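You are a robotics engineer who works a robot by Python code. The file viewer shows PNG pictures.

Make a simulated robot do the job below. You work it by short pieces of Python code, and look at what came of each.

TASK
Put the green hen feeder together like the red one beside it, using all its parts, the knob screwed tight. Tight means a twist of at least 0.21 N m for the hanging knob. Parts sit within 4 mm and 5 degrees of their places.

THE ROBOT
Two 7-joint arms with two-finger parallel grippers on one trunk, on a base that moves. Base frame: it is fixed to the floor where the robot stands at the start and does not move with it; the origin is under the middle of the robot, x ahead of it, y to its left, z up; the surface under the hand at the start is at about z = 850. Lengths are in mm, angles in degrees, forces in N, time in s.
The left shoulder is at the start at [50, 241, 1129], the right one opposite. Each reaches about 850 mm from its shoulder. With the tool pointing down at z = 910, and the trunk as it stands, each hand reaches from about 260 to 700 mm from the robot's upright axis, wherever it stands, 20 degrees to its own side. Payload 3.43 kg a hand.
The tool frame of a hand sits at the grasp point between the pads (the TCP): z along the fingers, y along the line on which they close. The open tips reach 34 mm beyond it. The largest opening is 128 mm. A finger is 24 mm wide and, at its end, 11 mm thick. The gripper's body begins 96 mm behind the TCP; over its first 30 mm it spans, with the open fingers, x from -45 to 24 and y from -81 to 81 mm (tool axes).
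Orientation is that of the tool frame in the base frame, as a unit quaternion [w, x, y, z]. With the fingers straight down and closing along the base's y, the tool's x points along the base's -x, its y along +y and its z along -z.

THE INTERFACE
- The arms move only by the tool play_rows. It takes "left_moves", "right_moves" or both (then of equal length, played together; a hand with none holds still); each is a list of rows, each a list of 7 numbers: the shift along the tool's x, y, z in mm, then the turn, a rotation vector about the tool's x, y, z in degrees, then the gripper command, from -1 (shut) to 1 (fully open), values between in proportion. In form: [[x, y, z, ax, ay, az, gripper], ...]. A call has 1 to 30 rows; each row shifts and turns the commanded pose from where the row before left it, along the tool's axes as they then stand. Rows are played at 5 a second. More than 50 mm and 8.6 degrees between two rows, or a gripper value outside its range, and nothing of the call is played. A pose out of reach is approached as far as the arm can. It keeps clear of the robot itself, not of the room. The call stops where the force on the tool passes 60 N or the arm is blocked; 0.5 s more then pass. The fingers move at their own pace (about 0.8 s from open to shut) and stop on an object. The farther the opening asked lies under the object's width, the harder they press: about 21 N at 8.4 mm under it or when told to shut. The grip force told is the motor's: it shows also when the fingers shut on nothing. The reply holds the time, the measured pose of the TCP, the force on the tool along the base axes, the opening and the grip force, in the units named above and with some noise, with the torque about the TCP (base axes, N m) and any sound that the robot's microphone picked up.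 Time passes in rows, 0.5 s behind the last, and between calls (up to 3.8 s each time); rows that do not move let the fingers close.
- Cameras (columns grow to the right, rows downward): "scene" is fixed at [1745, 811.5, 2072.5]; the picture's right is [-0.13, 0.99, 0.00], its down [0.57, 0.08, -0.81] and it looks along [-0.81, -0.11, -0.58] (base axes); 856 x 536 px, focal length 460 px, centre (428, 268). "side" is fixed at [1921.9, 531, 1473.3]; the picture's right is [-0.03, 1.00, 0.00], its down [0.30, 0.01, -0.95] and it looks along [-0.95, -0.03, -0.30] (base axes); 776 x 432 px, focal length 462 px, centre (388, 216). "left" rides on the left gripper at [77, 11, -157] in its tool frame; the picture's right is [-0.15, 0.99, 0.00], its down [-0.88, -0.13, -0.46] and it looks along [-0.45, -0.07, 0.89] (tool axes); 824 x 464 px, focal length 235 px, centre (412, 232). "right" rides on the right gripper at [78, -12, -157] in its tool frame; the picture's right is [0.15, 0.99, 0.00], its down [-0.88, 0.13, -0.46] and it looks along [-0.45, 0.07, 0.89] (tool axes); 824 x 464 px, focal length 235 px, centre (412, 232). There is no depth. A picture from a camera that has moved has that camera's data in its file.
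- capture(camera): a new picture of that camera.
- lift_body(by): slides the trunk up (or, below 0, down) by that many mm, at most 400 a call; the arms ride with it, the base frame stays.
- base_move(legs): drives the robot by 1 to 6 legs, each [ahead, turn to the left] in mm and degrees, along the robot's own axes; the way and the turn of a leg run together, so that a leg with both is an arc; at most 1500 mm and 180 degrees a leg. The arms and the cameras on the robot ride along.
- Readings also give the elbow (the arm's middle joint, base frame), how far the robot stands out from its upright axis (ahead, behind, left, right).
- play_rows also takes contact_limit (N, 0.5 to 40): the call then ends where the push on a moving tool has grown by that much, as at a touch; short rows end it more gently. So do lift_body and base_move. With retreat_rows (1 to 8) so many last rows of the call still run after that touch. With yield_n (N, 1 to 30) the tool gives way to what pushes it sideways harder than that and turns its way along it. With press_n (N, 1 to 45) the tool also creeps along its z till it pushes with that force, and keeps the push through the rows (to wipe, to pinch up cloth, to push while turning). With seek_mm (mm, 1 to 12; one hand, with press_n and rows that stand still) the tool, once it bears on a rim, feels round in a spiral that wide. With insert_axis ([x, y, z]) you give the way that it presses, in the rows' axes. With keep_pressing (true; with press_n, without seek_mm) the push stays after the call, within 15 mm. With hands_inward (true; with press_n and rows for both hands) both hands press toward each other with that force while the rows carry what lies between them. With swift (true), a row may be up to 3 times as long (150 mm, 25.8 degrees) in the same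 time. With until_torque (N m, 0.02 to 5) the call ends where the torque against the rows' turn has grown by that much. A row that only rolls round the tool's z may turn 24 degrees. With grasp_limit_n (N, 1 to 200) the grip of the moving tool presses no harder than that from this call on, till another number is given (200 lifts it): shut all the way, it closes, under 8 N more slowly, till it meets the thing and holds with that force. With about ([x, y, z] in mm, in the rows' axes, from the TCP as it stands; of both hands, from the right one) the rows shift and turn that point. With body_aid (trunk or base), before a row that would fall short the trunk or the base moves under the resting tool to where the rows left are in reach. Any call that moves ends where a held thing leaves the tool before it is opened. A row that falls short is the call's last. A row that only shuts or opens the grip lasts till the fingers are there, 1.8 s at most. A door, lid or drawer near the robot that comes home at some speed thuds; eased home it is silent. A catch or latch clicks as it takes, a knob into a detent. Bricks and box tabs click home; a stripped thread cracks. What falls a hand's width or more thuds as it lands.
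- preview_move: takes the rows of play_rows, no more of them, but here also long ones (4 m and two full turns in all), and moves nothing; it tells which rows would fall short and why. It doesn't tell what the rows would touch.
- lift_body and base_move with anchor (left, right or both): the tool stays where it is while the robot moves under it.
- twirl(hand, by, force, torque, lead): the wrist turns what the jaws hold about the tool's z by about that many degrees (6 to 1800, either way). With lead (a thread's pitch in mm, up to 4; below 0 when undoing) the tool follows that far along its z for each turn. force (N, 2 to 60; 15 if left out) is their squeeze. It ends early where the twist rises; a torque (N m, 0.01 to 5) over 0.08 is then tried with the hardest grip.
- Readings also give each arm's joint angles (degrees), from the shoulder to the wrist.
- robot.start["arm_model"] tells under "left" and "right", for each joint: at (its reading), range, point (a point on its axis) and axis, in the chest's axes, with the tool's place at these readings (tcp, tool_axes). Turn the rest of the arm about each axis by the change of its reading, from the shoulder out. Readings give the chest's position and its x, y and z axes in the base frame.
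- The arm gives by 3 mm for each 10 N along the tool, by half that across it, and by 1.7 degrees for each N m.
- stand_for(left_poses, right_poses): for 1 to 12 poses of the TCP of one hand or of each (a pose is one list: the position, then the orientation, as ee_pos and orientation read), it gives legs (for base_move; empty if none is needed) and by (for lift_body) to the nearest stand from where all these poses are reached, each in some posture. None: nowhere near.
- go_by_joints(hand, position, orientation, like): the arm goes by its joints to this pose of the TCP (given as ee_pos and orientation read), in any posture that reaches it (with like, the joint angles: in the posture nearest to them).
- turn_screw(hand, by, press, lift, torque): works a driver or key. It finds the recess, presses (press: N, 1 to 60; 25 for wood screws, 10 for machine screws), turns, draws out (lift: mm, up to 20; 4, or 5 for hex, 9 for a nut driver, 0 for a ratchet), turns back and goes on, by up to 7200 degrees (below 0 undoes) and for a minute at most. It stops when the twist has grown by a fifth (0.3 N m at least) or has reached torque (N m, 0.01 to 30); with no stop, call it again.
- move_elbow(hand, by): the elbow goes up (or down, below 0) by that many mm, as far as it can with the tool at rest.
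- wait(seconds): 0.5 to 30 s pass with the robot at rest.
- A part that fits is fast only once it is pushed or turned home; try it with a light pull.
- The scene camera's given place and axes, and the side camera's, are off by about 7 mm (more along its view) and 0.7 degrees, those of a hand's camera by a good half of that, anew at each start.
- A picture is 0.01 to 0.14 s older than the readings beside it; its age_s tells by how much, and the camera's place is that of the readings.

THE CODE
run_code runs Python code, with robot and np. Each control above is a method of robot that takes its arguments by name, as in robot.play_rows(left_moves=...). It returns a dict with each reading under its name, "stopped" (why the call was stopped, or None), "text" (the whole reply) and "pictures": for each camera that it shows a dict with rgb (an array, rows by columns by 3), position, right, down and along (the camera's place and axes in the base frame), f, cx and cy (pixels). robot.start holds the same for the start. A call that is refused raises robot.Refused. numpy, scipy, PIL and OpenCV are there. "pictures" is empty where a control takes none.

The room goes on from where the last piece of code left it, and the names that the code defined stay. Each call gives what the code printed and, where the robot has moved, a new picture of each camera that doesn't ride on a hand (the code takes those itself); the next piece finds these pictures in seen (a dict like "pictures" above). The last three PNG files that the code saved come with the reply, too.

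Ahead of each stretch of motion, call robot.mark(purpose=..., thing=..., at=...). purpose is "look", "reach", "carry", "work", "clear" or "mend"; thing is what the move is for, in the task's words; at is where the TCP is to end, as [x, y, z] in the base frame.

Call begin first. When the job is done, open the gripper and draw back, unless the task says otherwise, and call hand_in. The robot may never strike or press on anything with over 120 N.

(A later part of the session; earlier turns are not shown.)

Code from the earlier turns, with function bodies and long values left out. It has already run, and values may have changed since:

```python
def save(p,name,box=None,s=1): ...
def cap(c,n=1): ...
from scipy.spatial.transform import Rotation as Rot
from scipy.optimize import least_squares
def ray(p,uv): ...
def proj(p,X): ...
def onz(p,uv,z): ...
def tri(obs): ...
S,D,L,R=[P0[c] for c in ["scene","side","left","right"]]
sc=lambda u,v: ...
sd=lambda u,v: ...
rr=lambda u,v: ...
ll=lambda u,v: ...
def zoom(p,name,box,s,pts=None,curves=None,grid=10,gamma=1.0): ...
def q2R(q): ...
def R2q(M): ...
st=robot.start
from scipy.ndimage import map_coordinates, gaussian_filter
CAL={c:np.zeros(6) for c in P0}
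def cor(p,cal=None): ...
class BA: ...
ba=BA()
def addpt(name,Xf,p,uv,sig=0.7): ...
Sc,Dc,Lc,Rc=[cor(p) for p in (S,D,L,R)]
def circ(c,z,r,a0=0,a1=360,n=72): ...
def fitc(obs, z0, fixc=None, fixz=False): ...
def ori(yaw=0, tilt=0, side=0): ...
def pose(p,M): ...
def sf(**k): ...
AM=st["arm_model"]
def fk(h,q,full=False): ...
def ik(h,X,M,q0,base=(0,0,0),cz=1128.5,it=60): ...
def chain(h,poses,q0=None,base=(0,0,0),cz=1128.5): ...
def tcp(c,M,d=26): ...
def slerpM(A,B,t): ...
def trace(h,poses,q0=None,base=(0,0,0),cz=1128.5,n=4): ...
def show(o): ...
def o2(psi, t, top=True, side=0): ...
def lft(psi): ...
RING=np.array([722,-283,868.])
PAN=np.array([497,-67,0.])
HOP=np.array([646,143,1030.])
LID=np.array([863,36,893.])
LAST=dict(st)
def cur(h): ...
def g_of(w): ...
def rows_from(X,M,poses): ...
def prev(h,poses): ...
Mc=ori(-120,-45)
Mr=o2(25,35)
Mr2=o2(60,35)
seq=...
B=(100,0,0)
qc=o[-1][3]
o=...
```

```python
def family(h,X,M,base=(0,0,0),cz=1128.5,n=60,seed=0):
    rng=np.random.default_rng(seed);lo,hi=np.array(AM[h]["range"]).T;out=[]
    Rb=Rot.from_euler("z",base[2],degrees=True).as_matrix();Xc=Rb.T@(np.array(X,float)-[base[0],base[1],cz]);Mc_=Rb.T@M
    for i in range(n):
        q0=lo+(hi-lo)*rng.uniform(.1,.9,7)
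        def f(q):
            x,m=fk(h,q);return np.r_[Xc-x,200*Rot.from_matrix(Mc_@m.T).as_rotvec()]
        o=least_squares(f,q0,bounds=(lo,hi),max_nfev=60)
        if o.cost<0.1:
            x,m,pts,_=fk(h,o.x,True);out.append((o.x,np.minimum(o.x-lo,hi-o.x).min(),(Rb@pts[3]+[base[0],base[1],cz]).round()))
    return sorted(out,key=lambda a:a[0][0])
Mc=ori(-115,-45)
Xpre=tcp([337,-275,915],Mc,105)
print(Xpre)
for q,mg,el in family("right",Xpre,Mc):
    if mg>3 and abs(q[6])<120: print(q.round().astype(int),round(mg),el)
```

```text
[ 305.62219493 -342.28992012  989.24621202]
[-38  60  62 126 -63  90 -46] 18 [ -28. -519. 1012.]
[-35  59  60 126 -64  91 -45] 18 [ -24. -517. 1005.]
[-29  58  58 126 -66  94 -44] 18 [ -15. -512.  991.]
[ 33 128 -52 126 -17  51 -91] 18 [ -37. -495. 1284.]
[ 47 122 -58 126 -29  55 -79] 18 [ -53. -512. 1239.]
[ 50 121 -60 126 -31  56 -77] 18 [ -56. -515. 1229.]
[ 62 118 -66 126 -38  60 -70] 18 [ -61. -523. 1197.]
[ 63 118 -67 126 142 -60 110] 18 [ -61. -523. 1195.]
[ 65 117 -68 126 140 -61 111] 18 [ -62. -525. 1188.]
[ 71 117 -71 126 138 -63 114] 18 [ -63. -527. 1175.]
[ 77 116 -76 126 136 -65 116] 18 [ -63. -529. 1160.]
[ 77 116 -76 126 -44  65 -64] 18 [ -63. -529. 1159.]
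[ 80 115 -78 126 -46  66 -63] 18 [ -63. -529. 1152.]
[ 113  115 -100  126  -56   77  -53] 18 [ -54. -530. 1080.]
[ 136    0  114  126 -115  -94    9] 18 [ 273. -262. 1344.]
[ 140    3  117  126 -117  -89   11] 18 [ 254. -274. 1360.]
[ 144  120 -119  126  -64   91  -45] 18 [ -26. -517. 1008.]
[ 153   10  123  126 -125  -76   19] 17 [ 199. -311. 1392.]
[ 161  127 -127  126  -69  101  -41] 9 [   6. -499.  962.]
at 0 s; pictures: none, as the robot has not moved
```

```python
def jpath(h,q0,q1,base=(0,0,0),cz=1128.5):
    for t in np.linspace(0,1,9):
        q=np.array(q0)*(1-t)+np.array(q1)*t
        x,m,pts,_=fk(h,q,True);o=np.array([base[0],base[1],cz])
        print(round(t,2),"tcp",(x+o).round(),"z",m[:,2].round(2),"wr",(pts[5]+o).round(),"el",(pts[3]+o).round())
for yaw,d,up in [(-115,60,50),(-110,70,40)]:
    Mc=ori(yaw,-45);Xpre=tcp([337,-275,915],Mc,d)+[0,0,up]
    q,e,mg,el,wr=ik("right",Xpre,Mc,[-29,58,58,126,-66,94,-44]);print(Xpre.round(),q.round(),e,mg)
    jpath("right",AM["right"]["at"],q)
    show(trace("right",[("cone",tcp([337,-275,915],Mc),Mc),("up",tcp([400,-200,1150],Mc),Mc),("over",tcp([497,-67,1220],Mc),Mc),("down",tcp([497,-67,920],Mc),Mc)],q,n=8))
```

```text
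[ 319. -313. 1007.] [-29.  64.  56. 128. -64.  88. -38.] 1.1108261872883475e-13 15.764224217350403
0.0 tcp [ 308. -210. 1142.] z [ 0. -0. -1.] wr [ 308. -209. 1378.] el [ 106. -432. 1367.]
0.12 tcp [ 313. -224. 1132.] z [ 0.01  0.11 -0.99] wr [ 311. -250. 1367.] el [ 109. -469. 1331.]
0.25 tcp [ 318. -239. 1120.] z [ 0.03  0.21 -0.98] wr [ 312. -289. 1350.] el [ 107. -501. 1290.]
0.38 tcp [ 322. -253. 1105.] z [ 0.05  0.31 -0.95] wr [ 310. -327. 1329.] el [ 100. -525. 1245.]
0.5 tcp [ 325. -266. 1088.] z [ 0.08  0.41 -0.91] wr [ 305. -362. 1303.] el [  88. -542. 1197.]
0.62 tcp [ 326. -279. 1070.] z [ 0.13  0.49 -0.86] wr [ 296. -394. 1274.] el [  72. -550. 1149.]
0.75 tcp [ 326. -291. 1051.] z [ 0.18  0.56 -0.81] wr [ 284. -422. 1242.] el [  51. -551. 1102.]
0.88 tcp [ 324. -303. 1030.] z [ 0.23  0.61 -0.76] wr [ 268. -446. 1209.] el [  27. -543. 1057.]
1.0 tcp [ 319. -313. 1007.] z [ 0.3   0.64 -0.71] wr [ 249. -465. 1174.] el [   0. -527. 1017.]
  cone     err  0.0 marg  13 [-29  58  41 131 -76  81 -43] el [ -11. -511.  987.] wr [ 259. -443. 1100.]
  up       err  0.0 marg  13 [ -9 110  39 114 -38  66 -29] el [  84. -528. 1243.] wr [ 322. -368. 1335.]
  over     err  0.0 marg   7 [-36 140  65  90 -35  61 -22] el [ 204. -428. 1323.] wr [ 419. -235. 1405.]
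  down     err  0.0 marg   8 [-54 139  40 113 -46  16 -33] el [ 255. -437. 1256.] wr [ 419. -235. 1105.]
[ 320. -322. 1004.] [-29.  66.  54. 124. -61.  89. -45.] 6.708009289201338e-14 19.946925488671937
0.0 tcp [ 308. -210. 1142.] z [ 0. -0. -1.] wr [ 308. -209. 1378.] el [ 106. -432. 1367.]
0.12 tcp [ 314. -225. 1133.] z [ 0.01  0.11 -0.99] wr [ 313. -250. 1368.] el [ 109. -468. 1332.]
0.25 tcp [ 320. -240. 1122.] z [ 0.02  0.22 -0.98] wr [ 316. -291. 1352.] el [ 107. -499. 1292.]
0.38 tcp [ 324. -255. 1108.] z [ 0.03  0.32 -0.95] wr [ 316. -330. 1331.] el [ 101. -523. 1248.]
0.5 tcp [ 327. -270. 1091.] z [ 0.06  0.41 -0.91] wr [ 313. -367. 1305.] el [  90. -540. 1202.]
0.62 tcp [ 329. -284. 1072.] z [ 0.09  0.5  -0.86] wr [ 307. -401. 1276.] el [  75. -550. 1156.]
0.75 tcp [ 328. -297. 1051.] z [ 0.14  0.57 -0.81] wr [ 296. -431. 1243.] el [  55. -551. 1110.]
0.88 tcp [ 325. -310. 1029.] z [ 0.19  0.62 -0.76] wr [ 282. -457. 1208.] el [  32. -545. 1066.]
1.0 tcp [ 320. -322. 1004.] z [ 0.24  0.66 -0.71] wr [ 263. -478. 1171.] el [   5. -531. 1026.]
  cone     err  0.0 marg  17 [-28  61  39 127 -72  81 -48] el [-1.000e+00 -5.200e+02  1.001e+03] wr [ 274. -449. 1100.]
  up       err  0.0 marg  16 [-10 112  37 111 -33  67 -38] el [  89. -523. 1253.] wr [ 337. -374. 1335.]
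  over     err  0.0 marg   7 [-38 140  65  86 -31  64 -30] el [ 211. -424. 1321.] wr [ 434. -241. 1405.]
  down     err  0.0 marg   8 [-56 139  40 110 -33  20 -50] el [ 258. -436. 1252.] wr [ 434. -241. 1105.]
at 0 s; pictures: none, as the robot has not moved
```

```python
Mc=ori(-112,-45)
q1,e,mg,el,wr=ik("right",tcp([337,-275,960],Mc),Mc,[-29,58,58,126,-66,94,-44]);print(q1.round(),e)
for Xo in ([440,-150,1230],[497,-67,1230]):
  for like in ([100,45,-55,100,-62,88,10],[70,45,-30,100,-60,100,0]):
    q2,e,mg,el,wr=ik("right",tcp(Xo,Mc),Mc,like);print(q2.round(),e,mg)
    jpath("right",q1,q2)
```

```text
[-27.  65.  45. 129. -68.  83. -41.] 1.4845439678017142e-13
[113.  55. -65.  96. -56.  87. -12.] 2.471812693386751e-13 27.79003478151094
0.0 tcp [ 330. -292.  978.] z [ 0.26  0.66 -0.71] wr [ 268. -447. 1145.] el [   9. -528. 1015.]
0.12 tcp [ 356. -273. 1003.] z [ 0.26  0.73 -0.63] wr [ 293. -446. 1151.] el [  46. -523.  999.]
0.25 tcp [ 379. -251. 1032.] z [ 0.24  0.79 -0.57] wr [ 322. -437. 1166.] el [  89. -519.  994.]
0.38 tcp [ 397. -228. 1064.] z [ 0.2   0.82 -0.53] wr [ 350. -421. 1190.] el [ 132. -514. 1004.]
0.5 tcp [ 411. -205. 1099.] z [ 0.16  0.83 -0.53] wr [ 372. -401. 1225.] el [ 172. -508. 1027.]
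0.62 tcp [ 421. -185. 1134.] z [ 0.14  0.82 -0.56] wr [ 388. -378. 1267.] el [ 205. -502. 1063.]
0.75 tcp [ 427. -171. 1171.] z [ 0.15  0.78 -0.61] wr [ 393. -355. 1314.] el [ 225. -497. 1109.]
0.88 tcp [ 431. -164. 1208.] z [ 0.19  0.73 -0.66] wr [ 387. -335. 1364.] el [ 232. -491. 1160.]
1.0 tcp [ 433. -167. 1248.] z [ 0.26  0.66 -0.71] wr [ 371. -322. 1415.] el [ 222. -486. 1212.]
[109.  54. -59.  96. -59.  90. -10.] 3.7146054121096934e-13 25.34763760253152
0.0 tcp [ 330. -292.  978.] z [ 0.26  0.66 -0.71] wr [ 268. -447. 1145.] el [   9. -528. 1015.]
0.12 tcp [ 356. -276. 1002.] z [ 0.27  0.73 -0.63] wr [ 292. -447. 1151.] el [  45. -523.  998.]
0.25 tcp [ 379. -256. 1030.] z [ 0.25  0.78 -0.57] wr [ 319. -440. 1166.] el [  86. -518.  993.]
0.38 tcp [ 398. -235. 1062.] z [ 0.22  0.81 -0.54] wr [ 347. -426. 1189.] el [ 129. -513. 1000.]
0.5 tcp [ 413. -213. 1097.] z [ 0.18  0.82 -0.53] wr [ 370. -407. 1223.] el [ 170. -507. 1021.]
0.62 tcp [ 423. -193. 1133.] z [ 0.16  0.81 -0.56] wr [ 385. -385. 1265.] el [ 204. -501. 1055.]
0.75 tcp [ 429. -177. 1170.] z [ 0.16  0.78 -0.6 ] wr [ 391. -361. 1313.] el [ 227. -494. 1099.]
0.88 tcp [ 433. -168. 1208.] z [ 0.2   0.73 -0.66] wr [ 387. -339. 1364.] el [ 237. -488. 1149.]
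1.0 tcp [ 433. -167. 1248.] z [ 0.26  0.66 -0.71] wr [ 371. -322. 1415.] el [ 232. -482. 1202.]
[112.  39. -67.  86. -63.  83. -10.] 1.2285208996400918e-13 32.467839787317885
0.0 tcp [ 330. -292.  978.] z [ 0.26  0.66 -0.71] wr [ 268. -447. 1145.] el [   9. -528. 1015.]
0.12 tcp [ 363. -277.  998.] z [ 0.29  0.74 -0.6 ] wr [ 295. -453. 1141.] el [  44. -519.  989.]
0.25 tcp [ 396. -254. 1024.] z [ 0.27  0.82 -0.51] wr [ 331. -446. 1144.] el [  91. -508.  975.]
0.38 tcp [ 424. -222. 1055.] z [ 0.23  0.86 -0.45] wr [ 371. -426. 1162.] el [ 143. -496.  978.]
0.5 tcp [ 447. -185. 1091.] z [ 0.17  0.88 -0.43] wr [ 407. -394. 1194.] el [ 196. -483. 1000.]
0.62 tcp [ 462. -148. 1130.] z [ 0.12  0.88 -0.47] wr [ 434. -355. 1240.] el [ 241. -469. 1039.]
0.75 tcp [ 473. -115. 1168.] z [ 0.11  0.83 -0.54] wr [ 447. -312. 1295.] el [ 273. -455. 1095.]
0.88 tcp [ 481.  -92. 1206.] z [ 0.16  0.76 -0.63] wr [ 444. -272. 1355.] el [ 287. -439. 1161.]
1.0 tcp [ 490.  -84. 1248.] z [ 0.26  0.66 -0.71] wr [ 428. -239. 1415.] el [ 279. -424. 1231.]
[108.  38. -61.  86. -67.  86.  -8.] 1.5621203986690976e-13 29.34600314612959
0.0 tcp [ 330. -292.  978.] z [ 0.26  0.66 -0.71] wr [ 268. -447. 1145.] el [   9. -528. 1015.]
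0.12 tcp [ 363. -281.  997.] z [ 0.29  0.74 -0.61] wr [ 294. -455. 1141.] el [  43. -518.  988.]
0.25 tcp [ 396. -260. 1021.] z [ 0.29  0.8  -0.52] wr [ 329. -450. 1144.] el [  88. -508.  973.]
0.38 tcp [ 426. -231. 1052.] z [ 0.25  0.85 -0.46] wr [ 367. -432. 1161.] el [ 140. -495.  974.]
0.5 tcp [ 449. -195. 1088.] z [ 0.19  0.88 -0.44] wr [ 404. -402. 1192.] el [ 193. -482.  993.]
0.62 tcp [ 466. -158. 1126.] z [ 0.15  0.87 -0.47] wr [ 432. -363. 1238.] el [ 240. -467. 1031.]
0.75 tcp [ 477. -124. 1166.] z [ 0.13  0.83 -0.54] wr [ 446. -320. 1293.] el [ 274. -451. 1084.]
0.88 tcp [ 484.  -97. 1206.] z [ 0.17  0.76 -0.63] wr [ 444. -277. 1354.] el [ 292. -435. 1148.]
1.0 tcp [ 490.  -84. 1248.] z [ 0.26  0.66 -0.71] wr [ 428. -239. 1415.] el [ 289. -418. 1218.]
at 0 s; pictures: none, as the robot has not moved
```

```python
LOG=[]
def act(r,hands=("left","right")):
    LAST.update(r);LOG.append({k:v for k,v in r.items() if k!="pictures"})
    print("t",r.get("t"),"stopped:",r.get("stopped"))
    for h in hands:
        print(" ",h,r.get(h+"_ee_pos"),r.get(h+"_orientation"),"F",r.get(h+"_contact_force"),"T",r.get(h+"_torque"),"w",r.get(h+"_grip_width"),"gf",r.get(h+"_finger_force"),"q",r.get(h+"_joint angles"))
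    known=("t:","left_","right_","trunk travel","robot x","stands out","chest ")
    for ln in r["text"].split("\n"):
        if not ln.startswith(known): print("  >",ln)
    return r
def shot(c,n=4):
    p=cap(c,n);p["cam"]=c
    if c in("left","right"): p["X"],p["M"]=cur(c)
    return p
Mc=ori(-112,-45)
Xpre=tcp([337,-275,915],Mc,75)+[0,0,30]
q,e,mg,el,wr=ik("right",Xpre,Mc,[-29,62,52,126,-66,88,-42]);print(Xpre,q.round(),e)
robot.mark(purpose="reach",thing="green cone",at=[float(a) for a in tcp([337,-275,915],Mc)])
r=act(robot.go_by_joints(hand="right",position=[float(a) for a in Xpre],orientation=R2q(Mc),like=[float(a) for a in q]))
print(r["chest position"],r["right_elbow"])
R1=shot("right");S1=shot("scene");D1=shot("side");L1=shot("left")
print(R1["M"].T@(R1["position"]-R1["X"]),L1["M"].T@(L1["position"]-L1["X"]))
save(R1,"a.png",s=2);save(L1,"b.png",s=2);zoom(S1,"c.png",(120,200,300,340),8)
```

```text
[ 317.13348531 -324.17134932  998.03300859] [-31.  64.  55. 125. -63.  89. -44.] 1.4019398676320054e-13
t 3.1 stopped: None
  left [352.8, 122.5, 1141.7] [-0.001, -0.001, 1.0, -0.001] F [0.4, 0.0, -0.1] T [-0.01, -0.01, 0.01] w 128.1 gf 0.0 q [112.9, 31.1, -69.0, 103.2, -60.6, 115.3, -97.3]
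  right [317.5, -324.9, 997.3] [-0.214, 0.767, 0.516, 0.316] F [0.1, 0.2, 0.9] T [-0.02, 0.01, 0.0] w 128.0 gf 0.1 q [-34.2, 65.0, 57.6, 125.2, -61.8, 87.7, -44.6]
[-1.0, 0.0, 1127.1] [-6.5, -530.2, 1023.7]
[  78.12504777  -12.26429353 -157.54410181] [  78.09083273   13.33821989 -158.77094739]
at 3 s; pictures: scene, side, a.png, b.png, c.png
```

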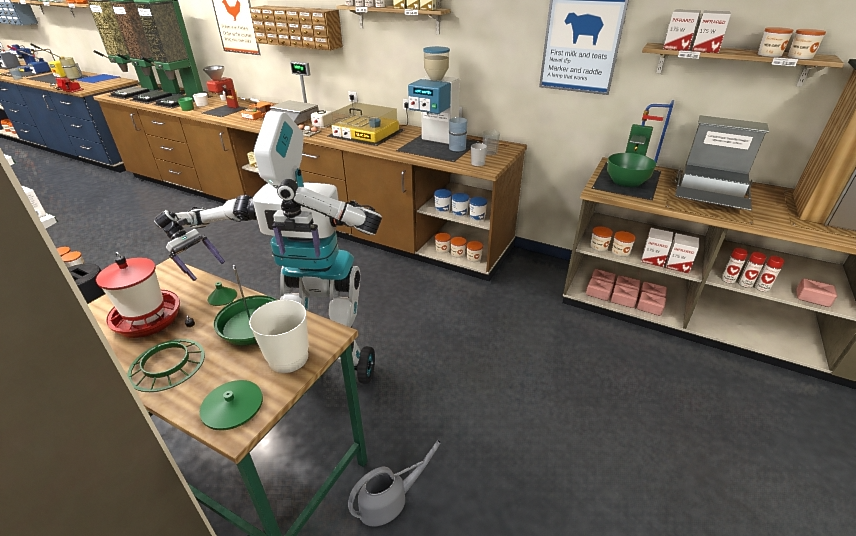

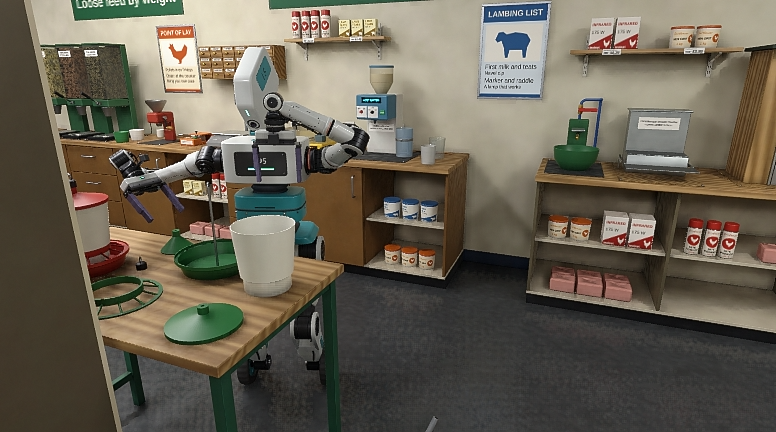

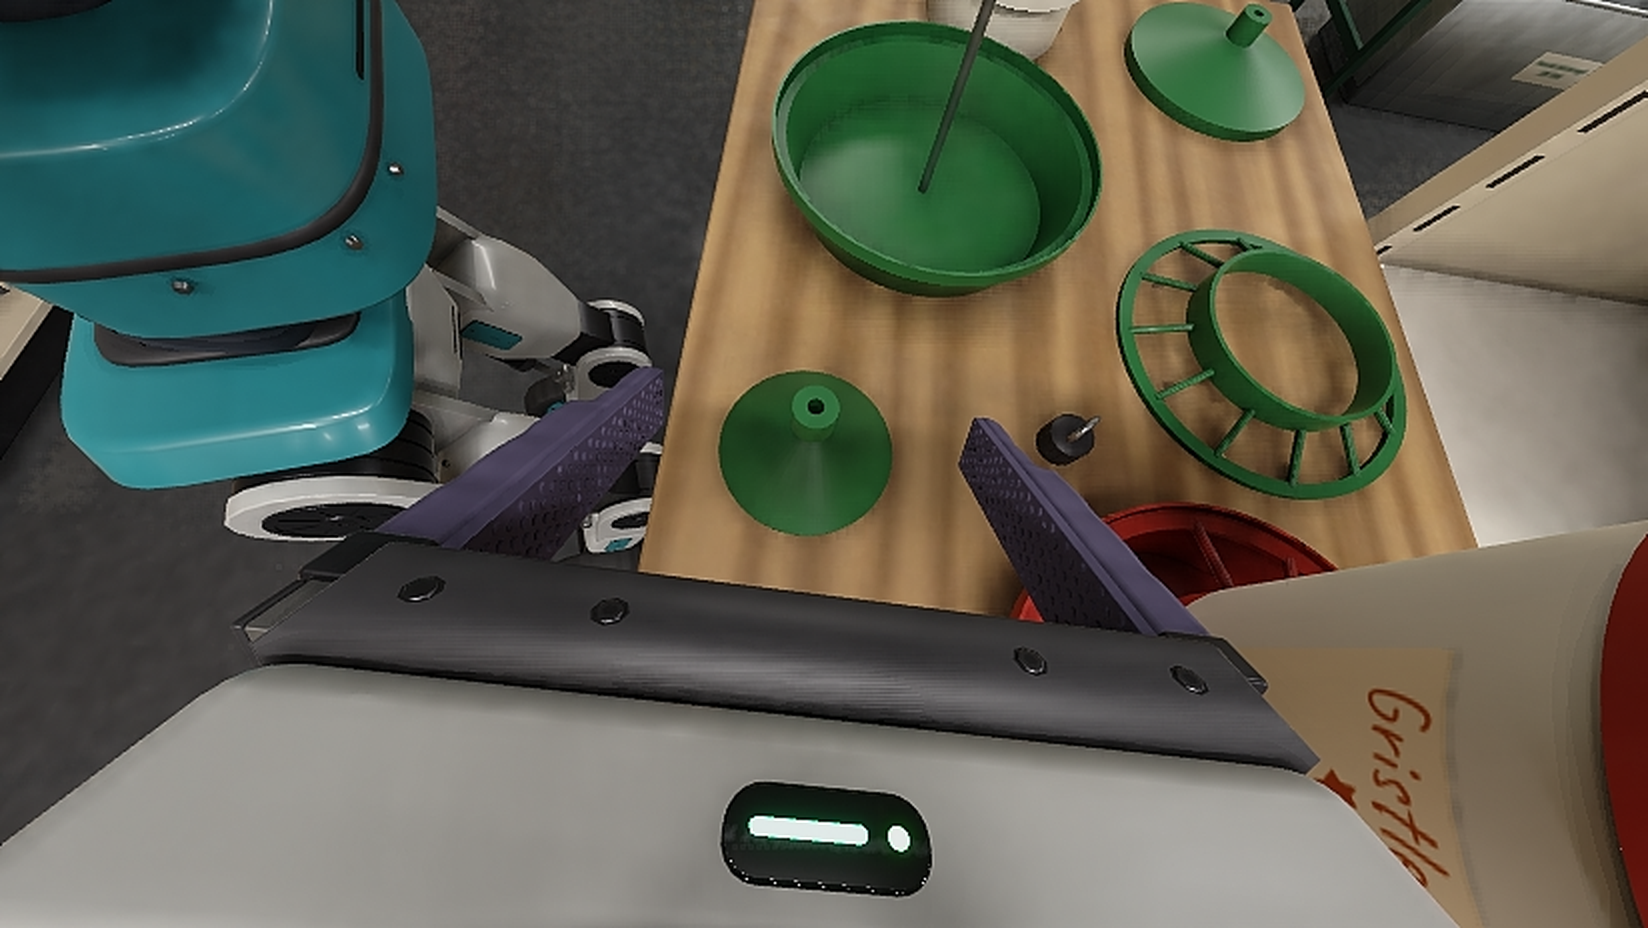

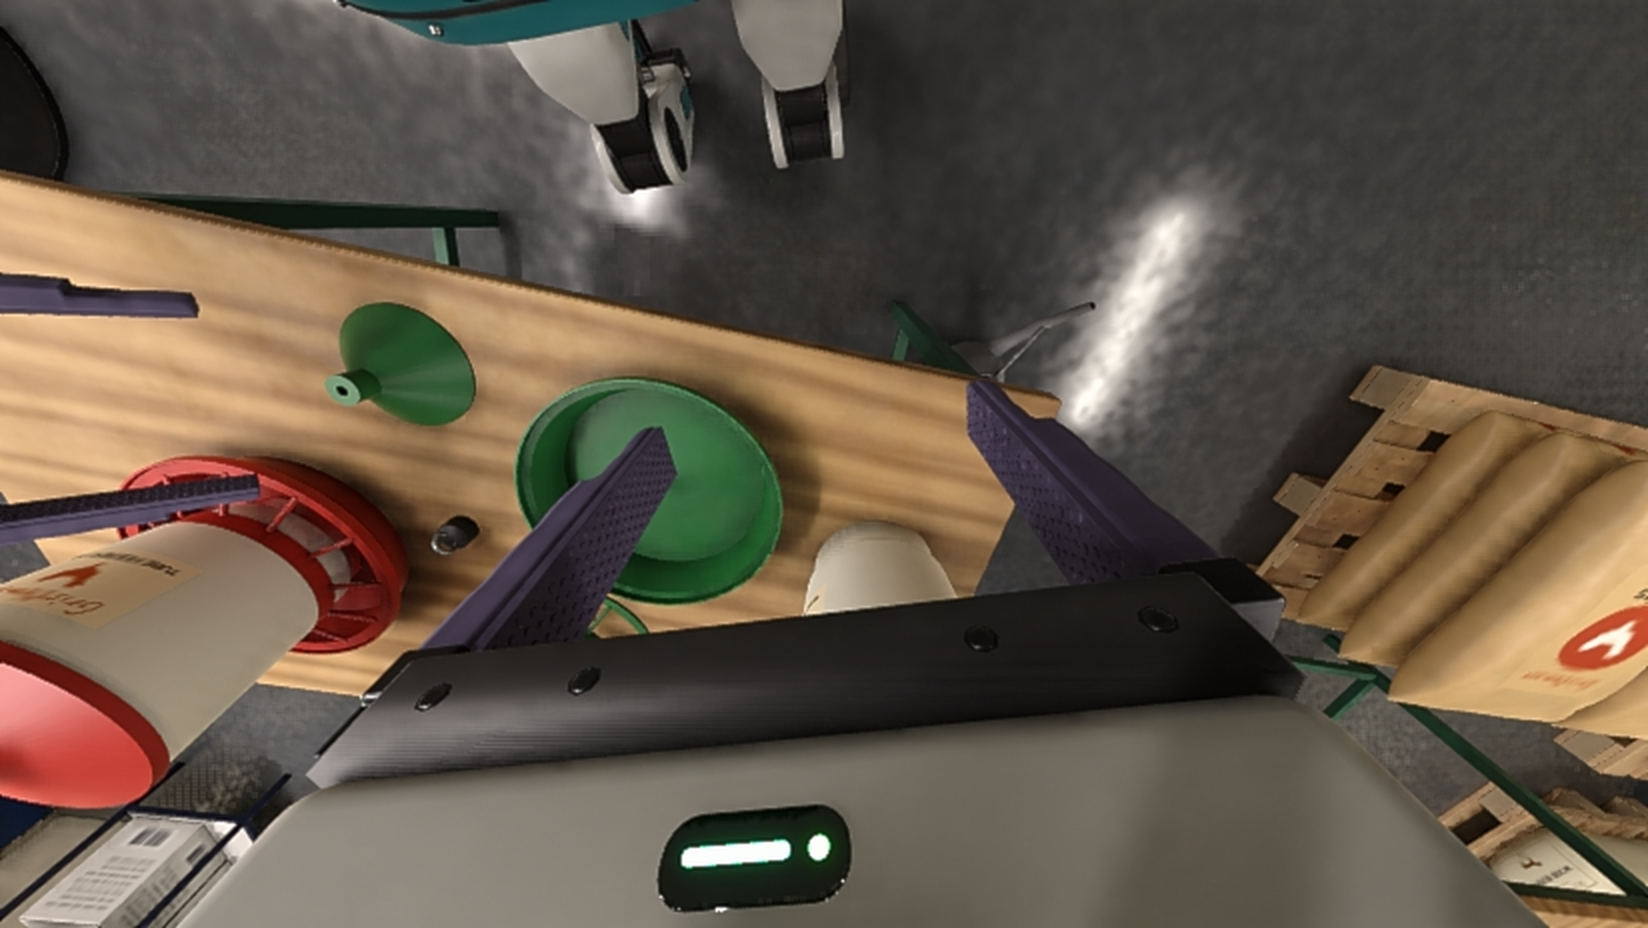

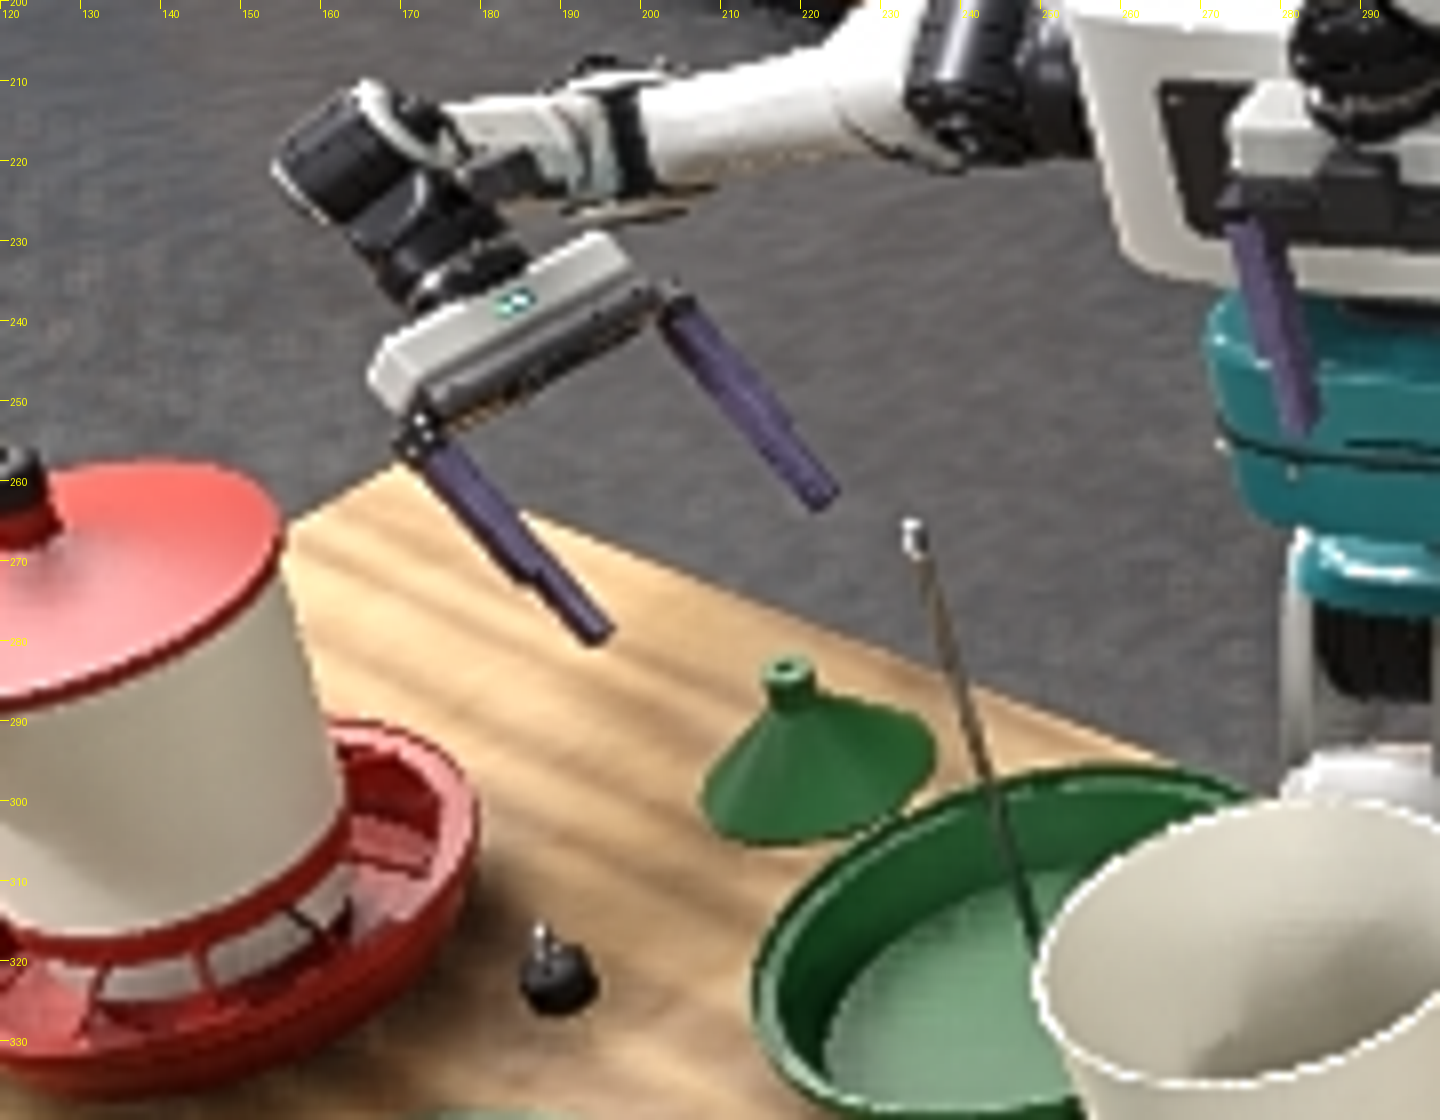

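```python
R1=shot("right",10)
zoom(R1,"a.png",(345,170,465,280),10,gamma=0.75)
zoom(R1,"b.png",(375,0,565,160),8,gamma=0.75)
zoom(R1,"c.png",(505,100,715,260),7.5,gamma=0.75)
```

```text
at 3 s; pictures: a.png, b.png, c.png
```

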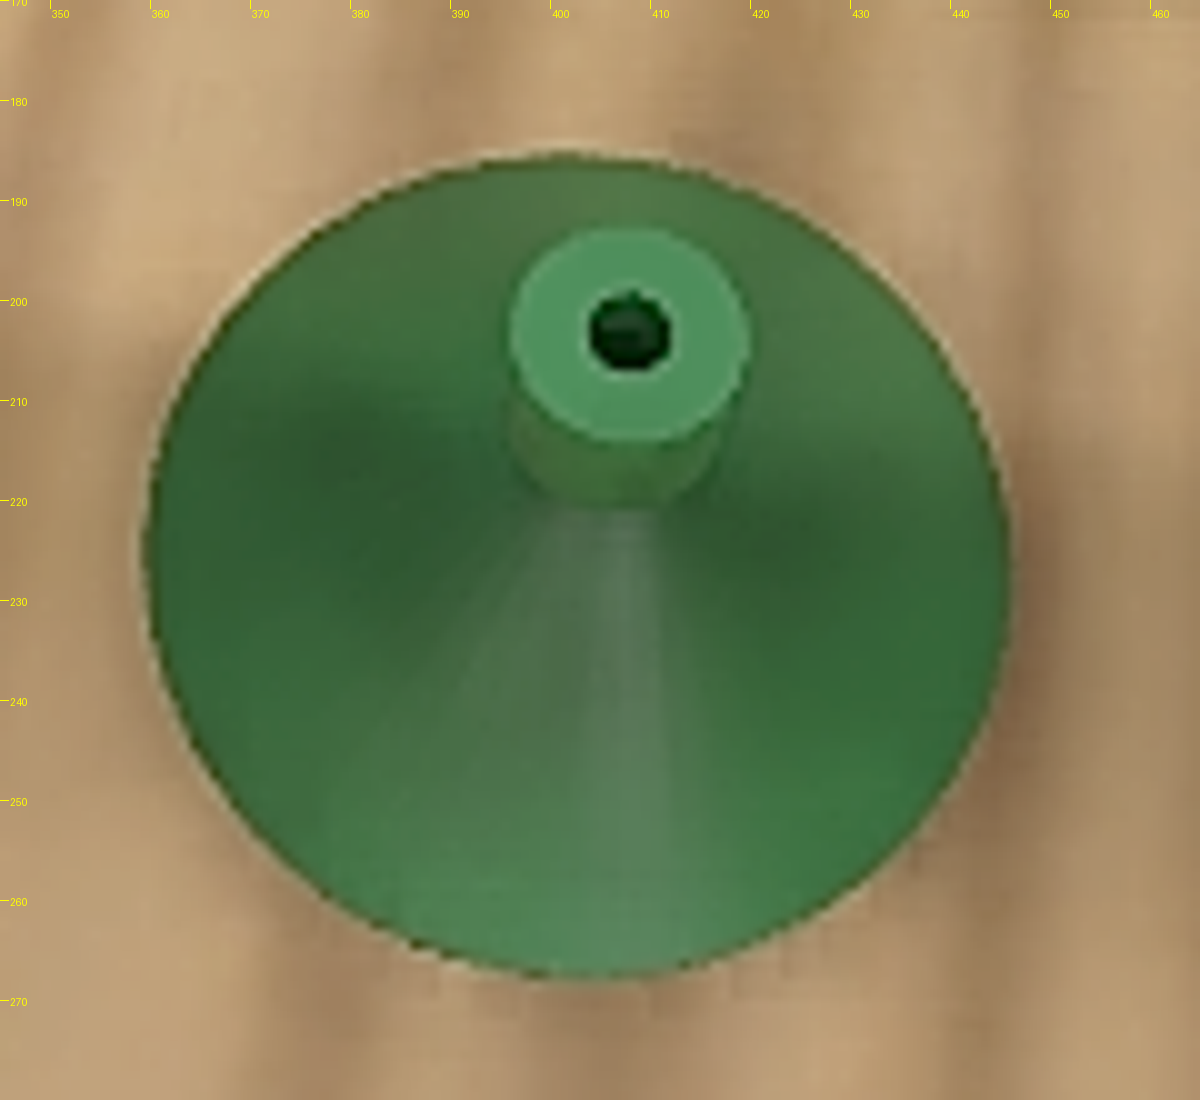

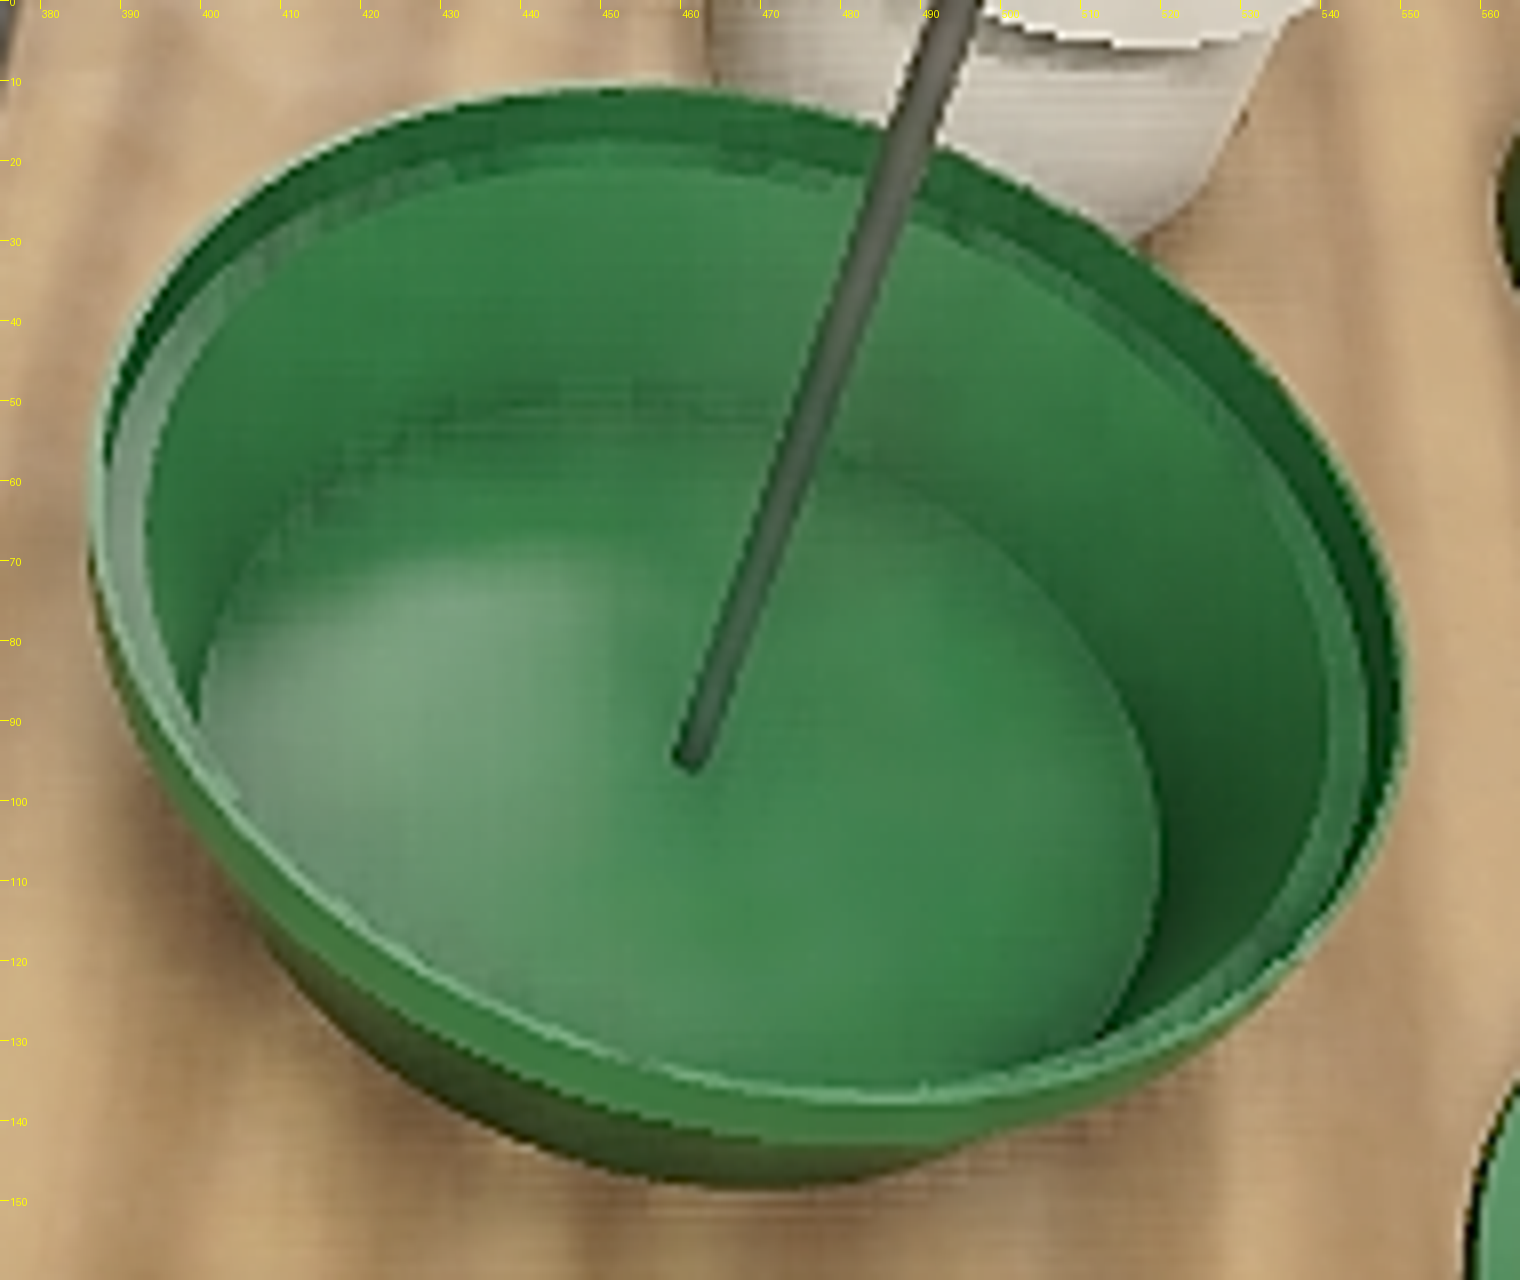

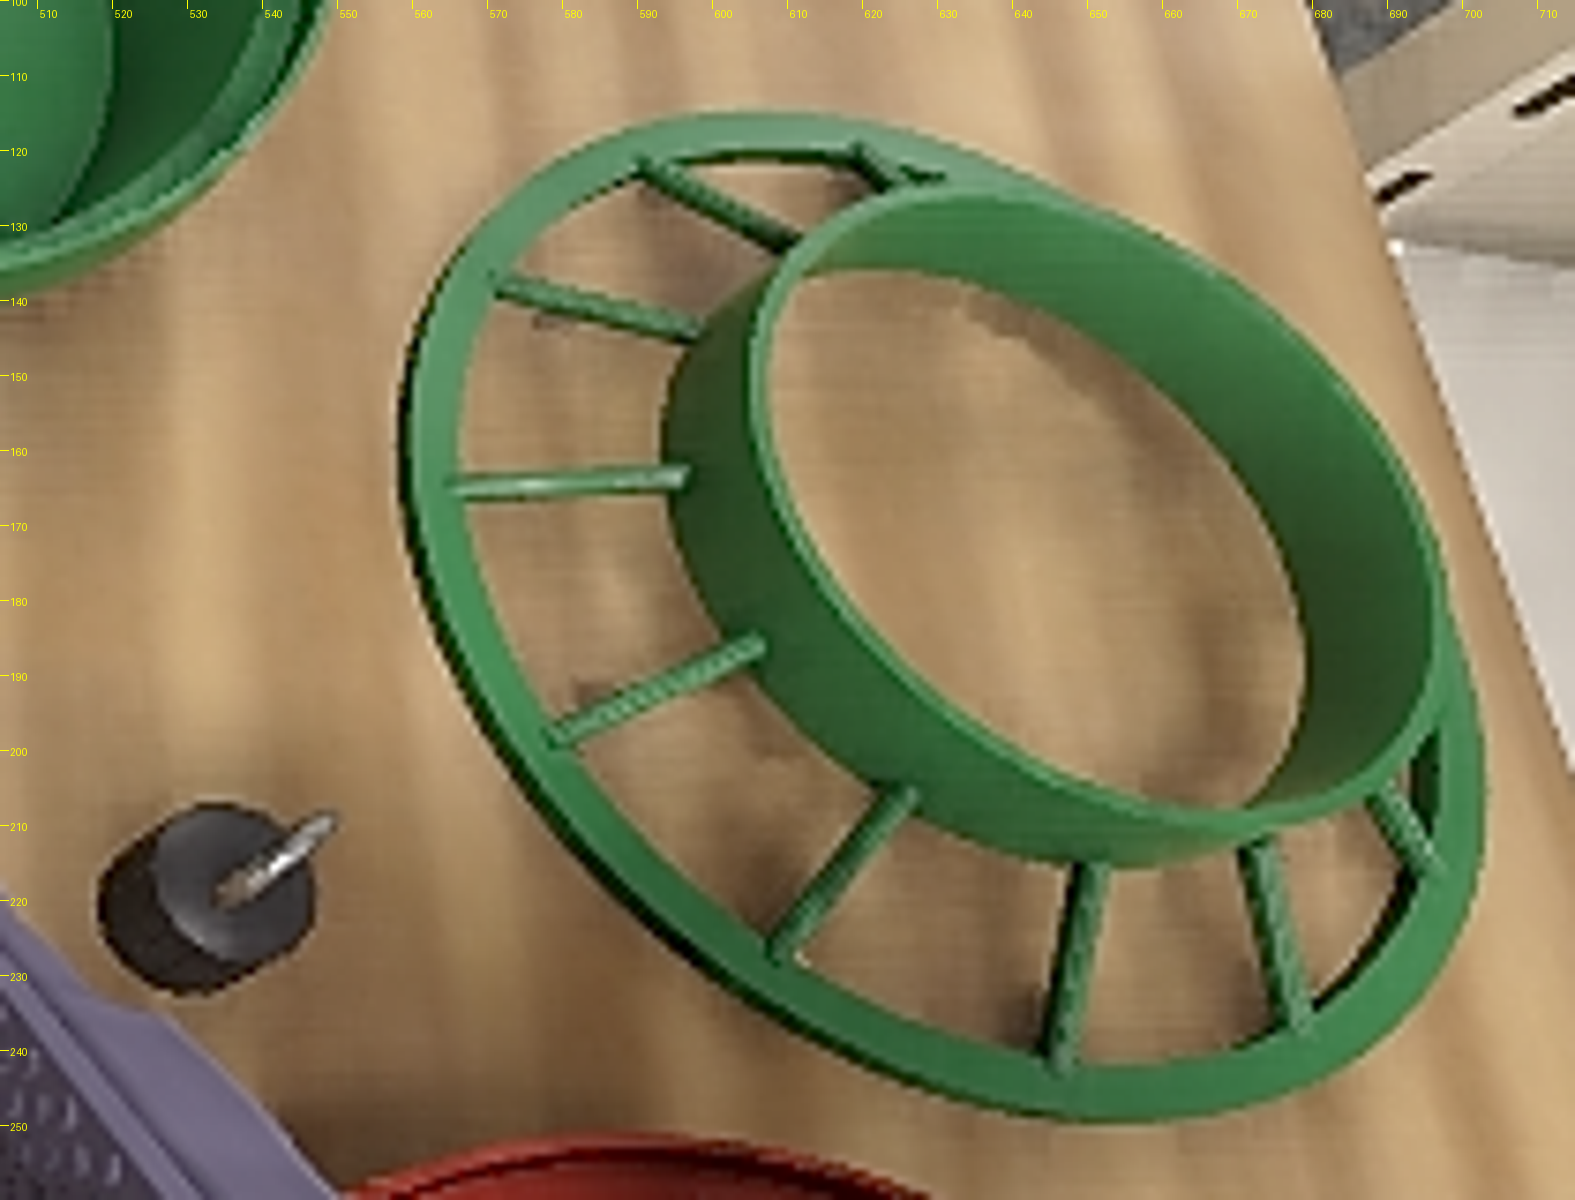

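```python
def samp(p,uv):
    im=p.setdefault("_f",p["rgb"].astype(float))
    return np.stack([map_coordinates(im[...,k],[uv[...,1]-.5,uv[...,0]-.5],order=1,mode="nearest") for k in range(3)],-1)
def cpts(k,a): return np.stack([k[0]+k[3]*np.cos(a),k[1]+k[3]*np.sin(a),np.full(len(a),k[2])],1)
isgreen=lambda c:(c[...,1]>1.25*c[...,0])&(c[...,1]>1.15*c[...,2])
iswood=lambda c:(c[...,0]>1.08*c[...,1])&(c[...,1]>1.1*c[...,2])&(c[...,0]<1.6*c[...,1])&(c[...,0]>70)
anyc=lambda c:np.ones(c.shape[:-1],bool)
EDG={}
def find_edge(p,uv,n,w,chan,sign,cin,cout):
    s=np.arange(-w-1,w+1.01,.25)
    prof=samp(p,uv[:,None,:]+n[:,None,:]*s[None,:,None])@np.array(chan,float)
    g=(prof[:,8:]-prof[:,:-8])*0.5+(prof[:,6:-2]-prof[:,2:-6]);sg=s[4:-4]
    g=g*sign if sign else np.abs(g)
    i=g.argmax(1);ok=(i>0)&(i<len(sg)-1)&(g.max(1)>12)
    wt=np.clip(g-0.6*g.max(1,keepdims=True),0,None)*(np.abs(sg[None]-sg[i][:,None])<1.3)
    off=(wt*sg).sum(1)/(wt.sum(1)+1e-9)
    e=uv+n*off[:,None]
    H,W=p["rgb"].shape[:2]
    ok&=cin(samp(p,e-n*2))&cout(samp(p,e+n*2.2))&(e[:,0]>3)&(e[:,0]<W-3)&(e[:,1]>3)&(e[:,1]<H-3)
    return e,ok
def addcirc(name,p,fn,others=(),chan=(1,0,0),sign=1,cin=isgreen,cout=iswood,w=2.5,n=72,arange=None,sig=0.35,b=None):
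    b=b or ba
    a=np.radians(np.linspace(*(arange or (0,360)),n,endpoint=False));c=cor(p,b.v if p["cam"] in b.v else CAL)
    F=fn if callable(fn) else None
    def pts(v,a):
        k=fn(v)
        if len(k)==4 and np.isscalar(k[0]): return cpts(k,a)
        C0,A,B_=k;return C0+np.outer(np.cos(a),A)+np.outer(np.sin(a),B_)
    uv=proj(c,pts(b.v,a));t=proj(c,pts(b.v,a+.01))-uv;nn=np.stack([t[:,1],-t[:,0]],1);nn/=np.linalg.norm(nn,axis=1)[:,None]
    full=proj(c,pts(b.v,np.radians(np.arange(0,360,10))));nn*=np.sign(((uv-full.mean(0))*nn).sum(1))[:,None]
    keep=np.ones(len(a),bool)
    if others:
        allp=np.vstack([proj(c,cpts(o(b.v),np.radians(np.arange(0,360,5)))) for o in others])
        keep=((uv*nn).sum(1)>=(nn@allp.T).max(1)-0.05)
    e,ok=find_edge(p,uv,nn,w,chan,sign,cin,cout);ok&=keep
    if ok.sum()<3:
        b.terms=[t for t in b.terms if t[0]!=name];EDG.pop(name,None);return 0
    a,e,nn=a[ok],e[ok],nn[ok];EDG[name]=(p,e)
    s_=sig*np.sqrt(max(1,len(a)/8))
    b.add(name,lambda v,C:((proj(C(p),pts(v,a))-e)*nn).sum(1)/s_)
    return int(ok.sum())
def edges_of(p): return [e for q,e in EDG.values() if q is p]
def addline(name,p,fn,ts,chan=(1,0,0),sign=0,cin=anyc,cout=anyc,w=3,sig=0.4):
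    c=cor(p,ba.v);A,B_=fn(ba.v);X=A+np.outer(ts,B_-A);uv=proj(c,X);t=proj(c,X+(B_-A)*.001)-uv
    nn=np.stack([t[:,1],-t[:,0]],1);nn/=np.linalg.norm(nn,axis=1)[:,None]
    e,ok=find_edge(p,uv,nn,w,chan,sign,cin,cout);ok&=((X-c["position"])@c["along"]>30)
    if ok.sum()<3: return 0
    ts,e,nn=ts[ok],e[ok],nn[ok];EDG[name]=(p,e);s_=sig*np.sqrt(max(1,len(ts)/4))
    def f(v,C):
        A,B_=fn(v);return ((proj(C(p),A+np.outer(ts,B_-A))-e)*nn).sum(1)/s_
    ba.add(name,f);return int(ok.sum())
R1c=cor(R1)
print(tri([(R1c,np.array([407.9,203.2])),(Rc,rr(1019,217)[1]),(Lc,ll(530,202)[1])]))
print("rodbot",tri([(R1c,np.array([461.3,94.7])),(Rc,rr(1317,462)[1])]))
addpt("coneR1",lambda v:v["cone"],R1,(407.95,203.2),0.3)
addpt("rodbotR1",lambda v:v["rodbot"],R1,(461.3,94.7),0.5)
addpt("lidR1",lambda v:v["lid"],R1,(1258/2,13/2),0.7)
ba.solve(False)
ba.var("zt",850,4);ba.var("coneb",[60,1.5],[3,1.5]);ba.var("hub",[13,4.7],[2,2])
ba.var("pan",[497,-66,898,131,11],[9,9,9,9,3]);ba.var("ring",[722,-283,125,4,80,32,10],[20,20,9,2,9,9,5]);ba.var("lidb",[97,8],[5,4])
cone_b=lambda v:(v["cone"][0],v["cone"][1],v["zt"][0]+v["coneb"][1],v["coneb"][0])
cone_t=lambda v:(*v["cone"],v["hub"][0]);cone_h=lambda v:(*v["cone"],v["hub"][1])
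pan_t=lambda v:tuple(v["pan"][:4]);pan_l=lambda v:(v["pan"][0],v["pan"][1],v["pan"][2]-v["pan"][4],v["pan"][3]);pan_b=lambda v:(v["pan"][0],v["pan"][1],v["zt"][0],112.)
ring_t=lambda v:(v["ring"][0],v["ring"][1],v["zt"][0]+v["ring"][3],v["ring"][2]);ring_b=lambda v:(v["ring"][0],v["ring"][1],v["zt"][0],v["ring"][2])
col_t=lambda v:(v["ring"][0],v["ring"][1],v["zt"][0]+v["ring"][5],v["ring"][4]);col_b=lambda v:(v["ring"][0],v["ring"][1],v["zt"][0]+v["ring"][6],v["ring"][4])
lid_t=lambda v:(v["lid"][0],v["lid"][1],v["zt"][0]+v["lidb"][1],v["lidb"][0]);lid_b=lambda v:(v["lid"][0],v["lid"][1],v["zt"][0],v["lidb"][0])
dark=lambda c:(c[...,1]>0.95*c[...,0])
VIEWS={"S":S,"D":D,"L":L,"R":R,"R1":R1}
def extract(w):
    for k,p in VIEWS.items():
        addcirc("cb"+k,p,cone_b,[cone_t],w=w)
        addcirc("pt"+k,p,pan_t,[pan_l,pan_b],w=w,cin=dark);addcirc("pl"+k,p,pan_l,[pan_t,pan_b],w=w,cin=dark)
        addcirc("rt"+k,p,ring_t,[ring_b,col_t],w=w,cin=dark);addcirc("rb"+k,p,ring_b,[ring_t,col_t],w=w,cin=dark)
        addcirc("lt"+k,p,lid_t,[lid_b,lambda v:(*v["lid"],15.)],w=w,cin=dark);addcirc("lb"+k,p,lid_b,[lid_t],w=w,cin=dark)
    for k in ("R","R1","L"):
        addcirc("ct"+k,VIEWS[k],cone_t,chan=(0,1,0),sign=-1,cout=isgreen,w=1.5,n=24)
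        addcirc("ch"+k,VIEWS[k],cone_h,chan=(0,1,0),sign=1,cin=anyc,cout=isgreen,w=1.5,n=16)
for w in (5,3,2):
    extract(w);ba.solve(w==2)
zoom(R1,"a.png",(345,0,725,280),4,curves=edges_of(R1))
zoom(S,"b.png",(100,260,330,440),6,curves=edges_of(S))
zoom(L,"c.png",(140,130,420,330),5,curves=edges_of(L))
```

```text
(array([ 337.2, -274.6,  921.6]), [[0.1, -0.0], [-0.0, -0.0], [-0.0, -0.0]])
rodbot (array([496.2, -67.1, 852.6]), [[-0.3, 0.1], [-0.1, 0.2]])
scene [-1.14  0.76 -1.29  0.37 -0.34  0.45] +- [3.31 3.76 4.74 0.11 0.11 0.12]
side [ 0.83  0.33  8.03 -0.01  0.48  0.28] +- [2.96 2.75 4.18 0.1  0.11 0.11]
left [ 1.16 -3.19  3.18  0.    0.12  0.22] +- [0.74 0.71 1.46 0.09 0.13 0.08]
right [ 3.42  2.51  6.59  0.21 -0.12 -0.5 ] +- [0.42 0.38 1.16 0.05 0.05 0.09]
tipw [65.29 34.5  11.81] +- [0.54 0.82 0.32]
cone [ 337.51 -274.12  921.14] +- [0.36 0.29 0.85]
rodtop [ 494.44  -68.07 1139.08] +- [7.56 4.28 3.65]
lid [866.94  36.48 902.9 ] +- [1.23 0.96 1.11]
rodbot [495.35 -68.09 852.74] +- [1.37 1.42 1.72]
c1 [466.97 351.81 847.13] +- [2.1  2.04 2.2 ]
c2 [1036.9   132.94  839.94] +- [5.92 3.84 5.74]
zt [849.47] +- [0.91]
coneb [60.28  0.72] +- [0.17 0.56]
hub [13.06  4.47] +- [0.12 0.11]
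pan [496.14 -67.36 900.71 128.53  13.86] +- [0.54 0.4  0.81 0.37 0.99]
ring [ 728.25 -279.93  125.76    3.49   80.     32.     10.  ] +- [0.96 0.71 0.37 0.55 9.   9.   5.  ]
lidb [96.67  9.91] +- [0.33 0.57]
tipleft0:0.3 tipleft1:0.3 tipleft2:0.3 tipleft3:0.5 tipright0:0.5 tipright1:0.8 tipright2:0.6 tipright3:0.4 fs0:0.5 fd0:0.4 fs1:0.4 fd1:0.2 fs2:0.6 fd2:0.2 fs3:0.5 fd3:0.1 coneright:0.4 coneleft:0.6 coneside:1.1 conescene:0.6 rodtopside:0.4 rodtopscene:0.4 rodbotside:0.1 rodbotright:0.6 lidside:0.5 lidscene:0.6 c1side:0.2 c1scene:0.2 c1right:0.7 c1left:0.6 c2side:0.0 c2scene:0.1 coneR1:0.2 rodbotR1:0.2 lidR1:0.7 cbS:0.3 ptS:0.2 plS:0.9 rtS:1.3 rbS:0.3 ltS:0.2 lbS:0.4 cbD:0.7 ptD:0.5 rtD:0.2 rbD:0.2 ltD:0.5 lbD:0.3 cbL:0.3 ptL:0.3 plL:1.2 rbL:0.3 cbR:0.2 ptR:0.7 plR:0.9 rbR:0.5 cbR1:0.3 ptR1:0.5 plR1:1.0 rtR1:0.2 rbR1:0.3 ltR1:1.5 lbR1:0.3 ctR:0.2 chR:0.3 ctR1:0.3 chR1:0.4 ctL:0.3 chL:0.7
at 3 s; pictures: a.png, b.png, c.png
```

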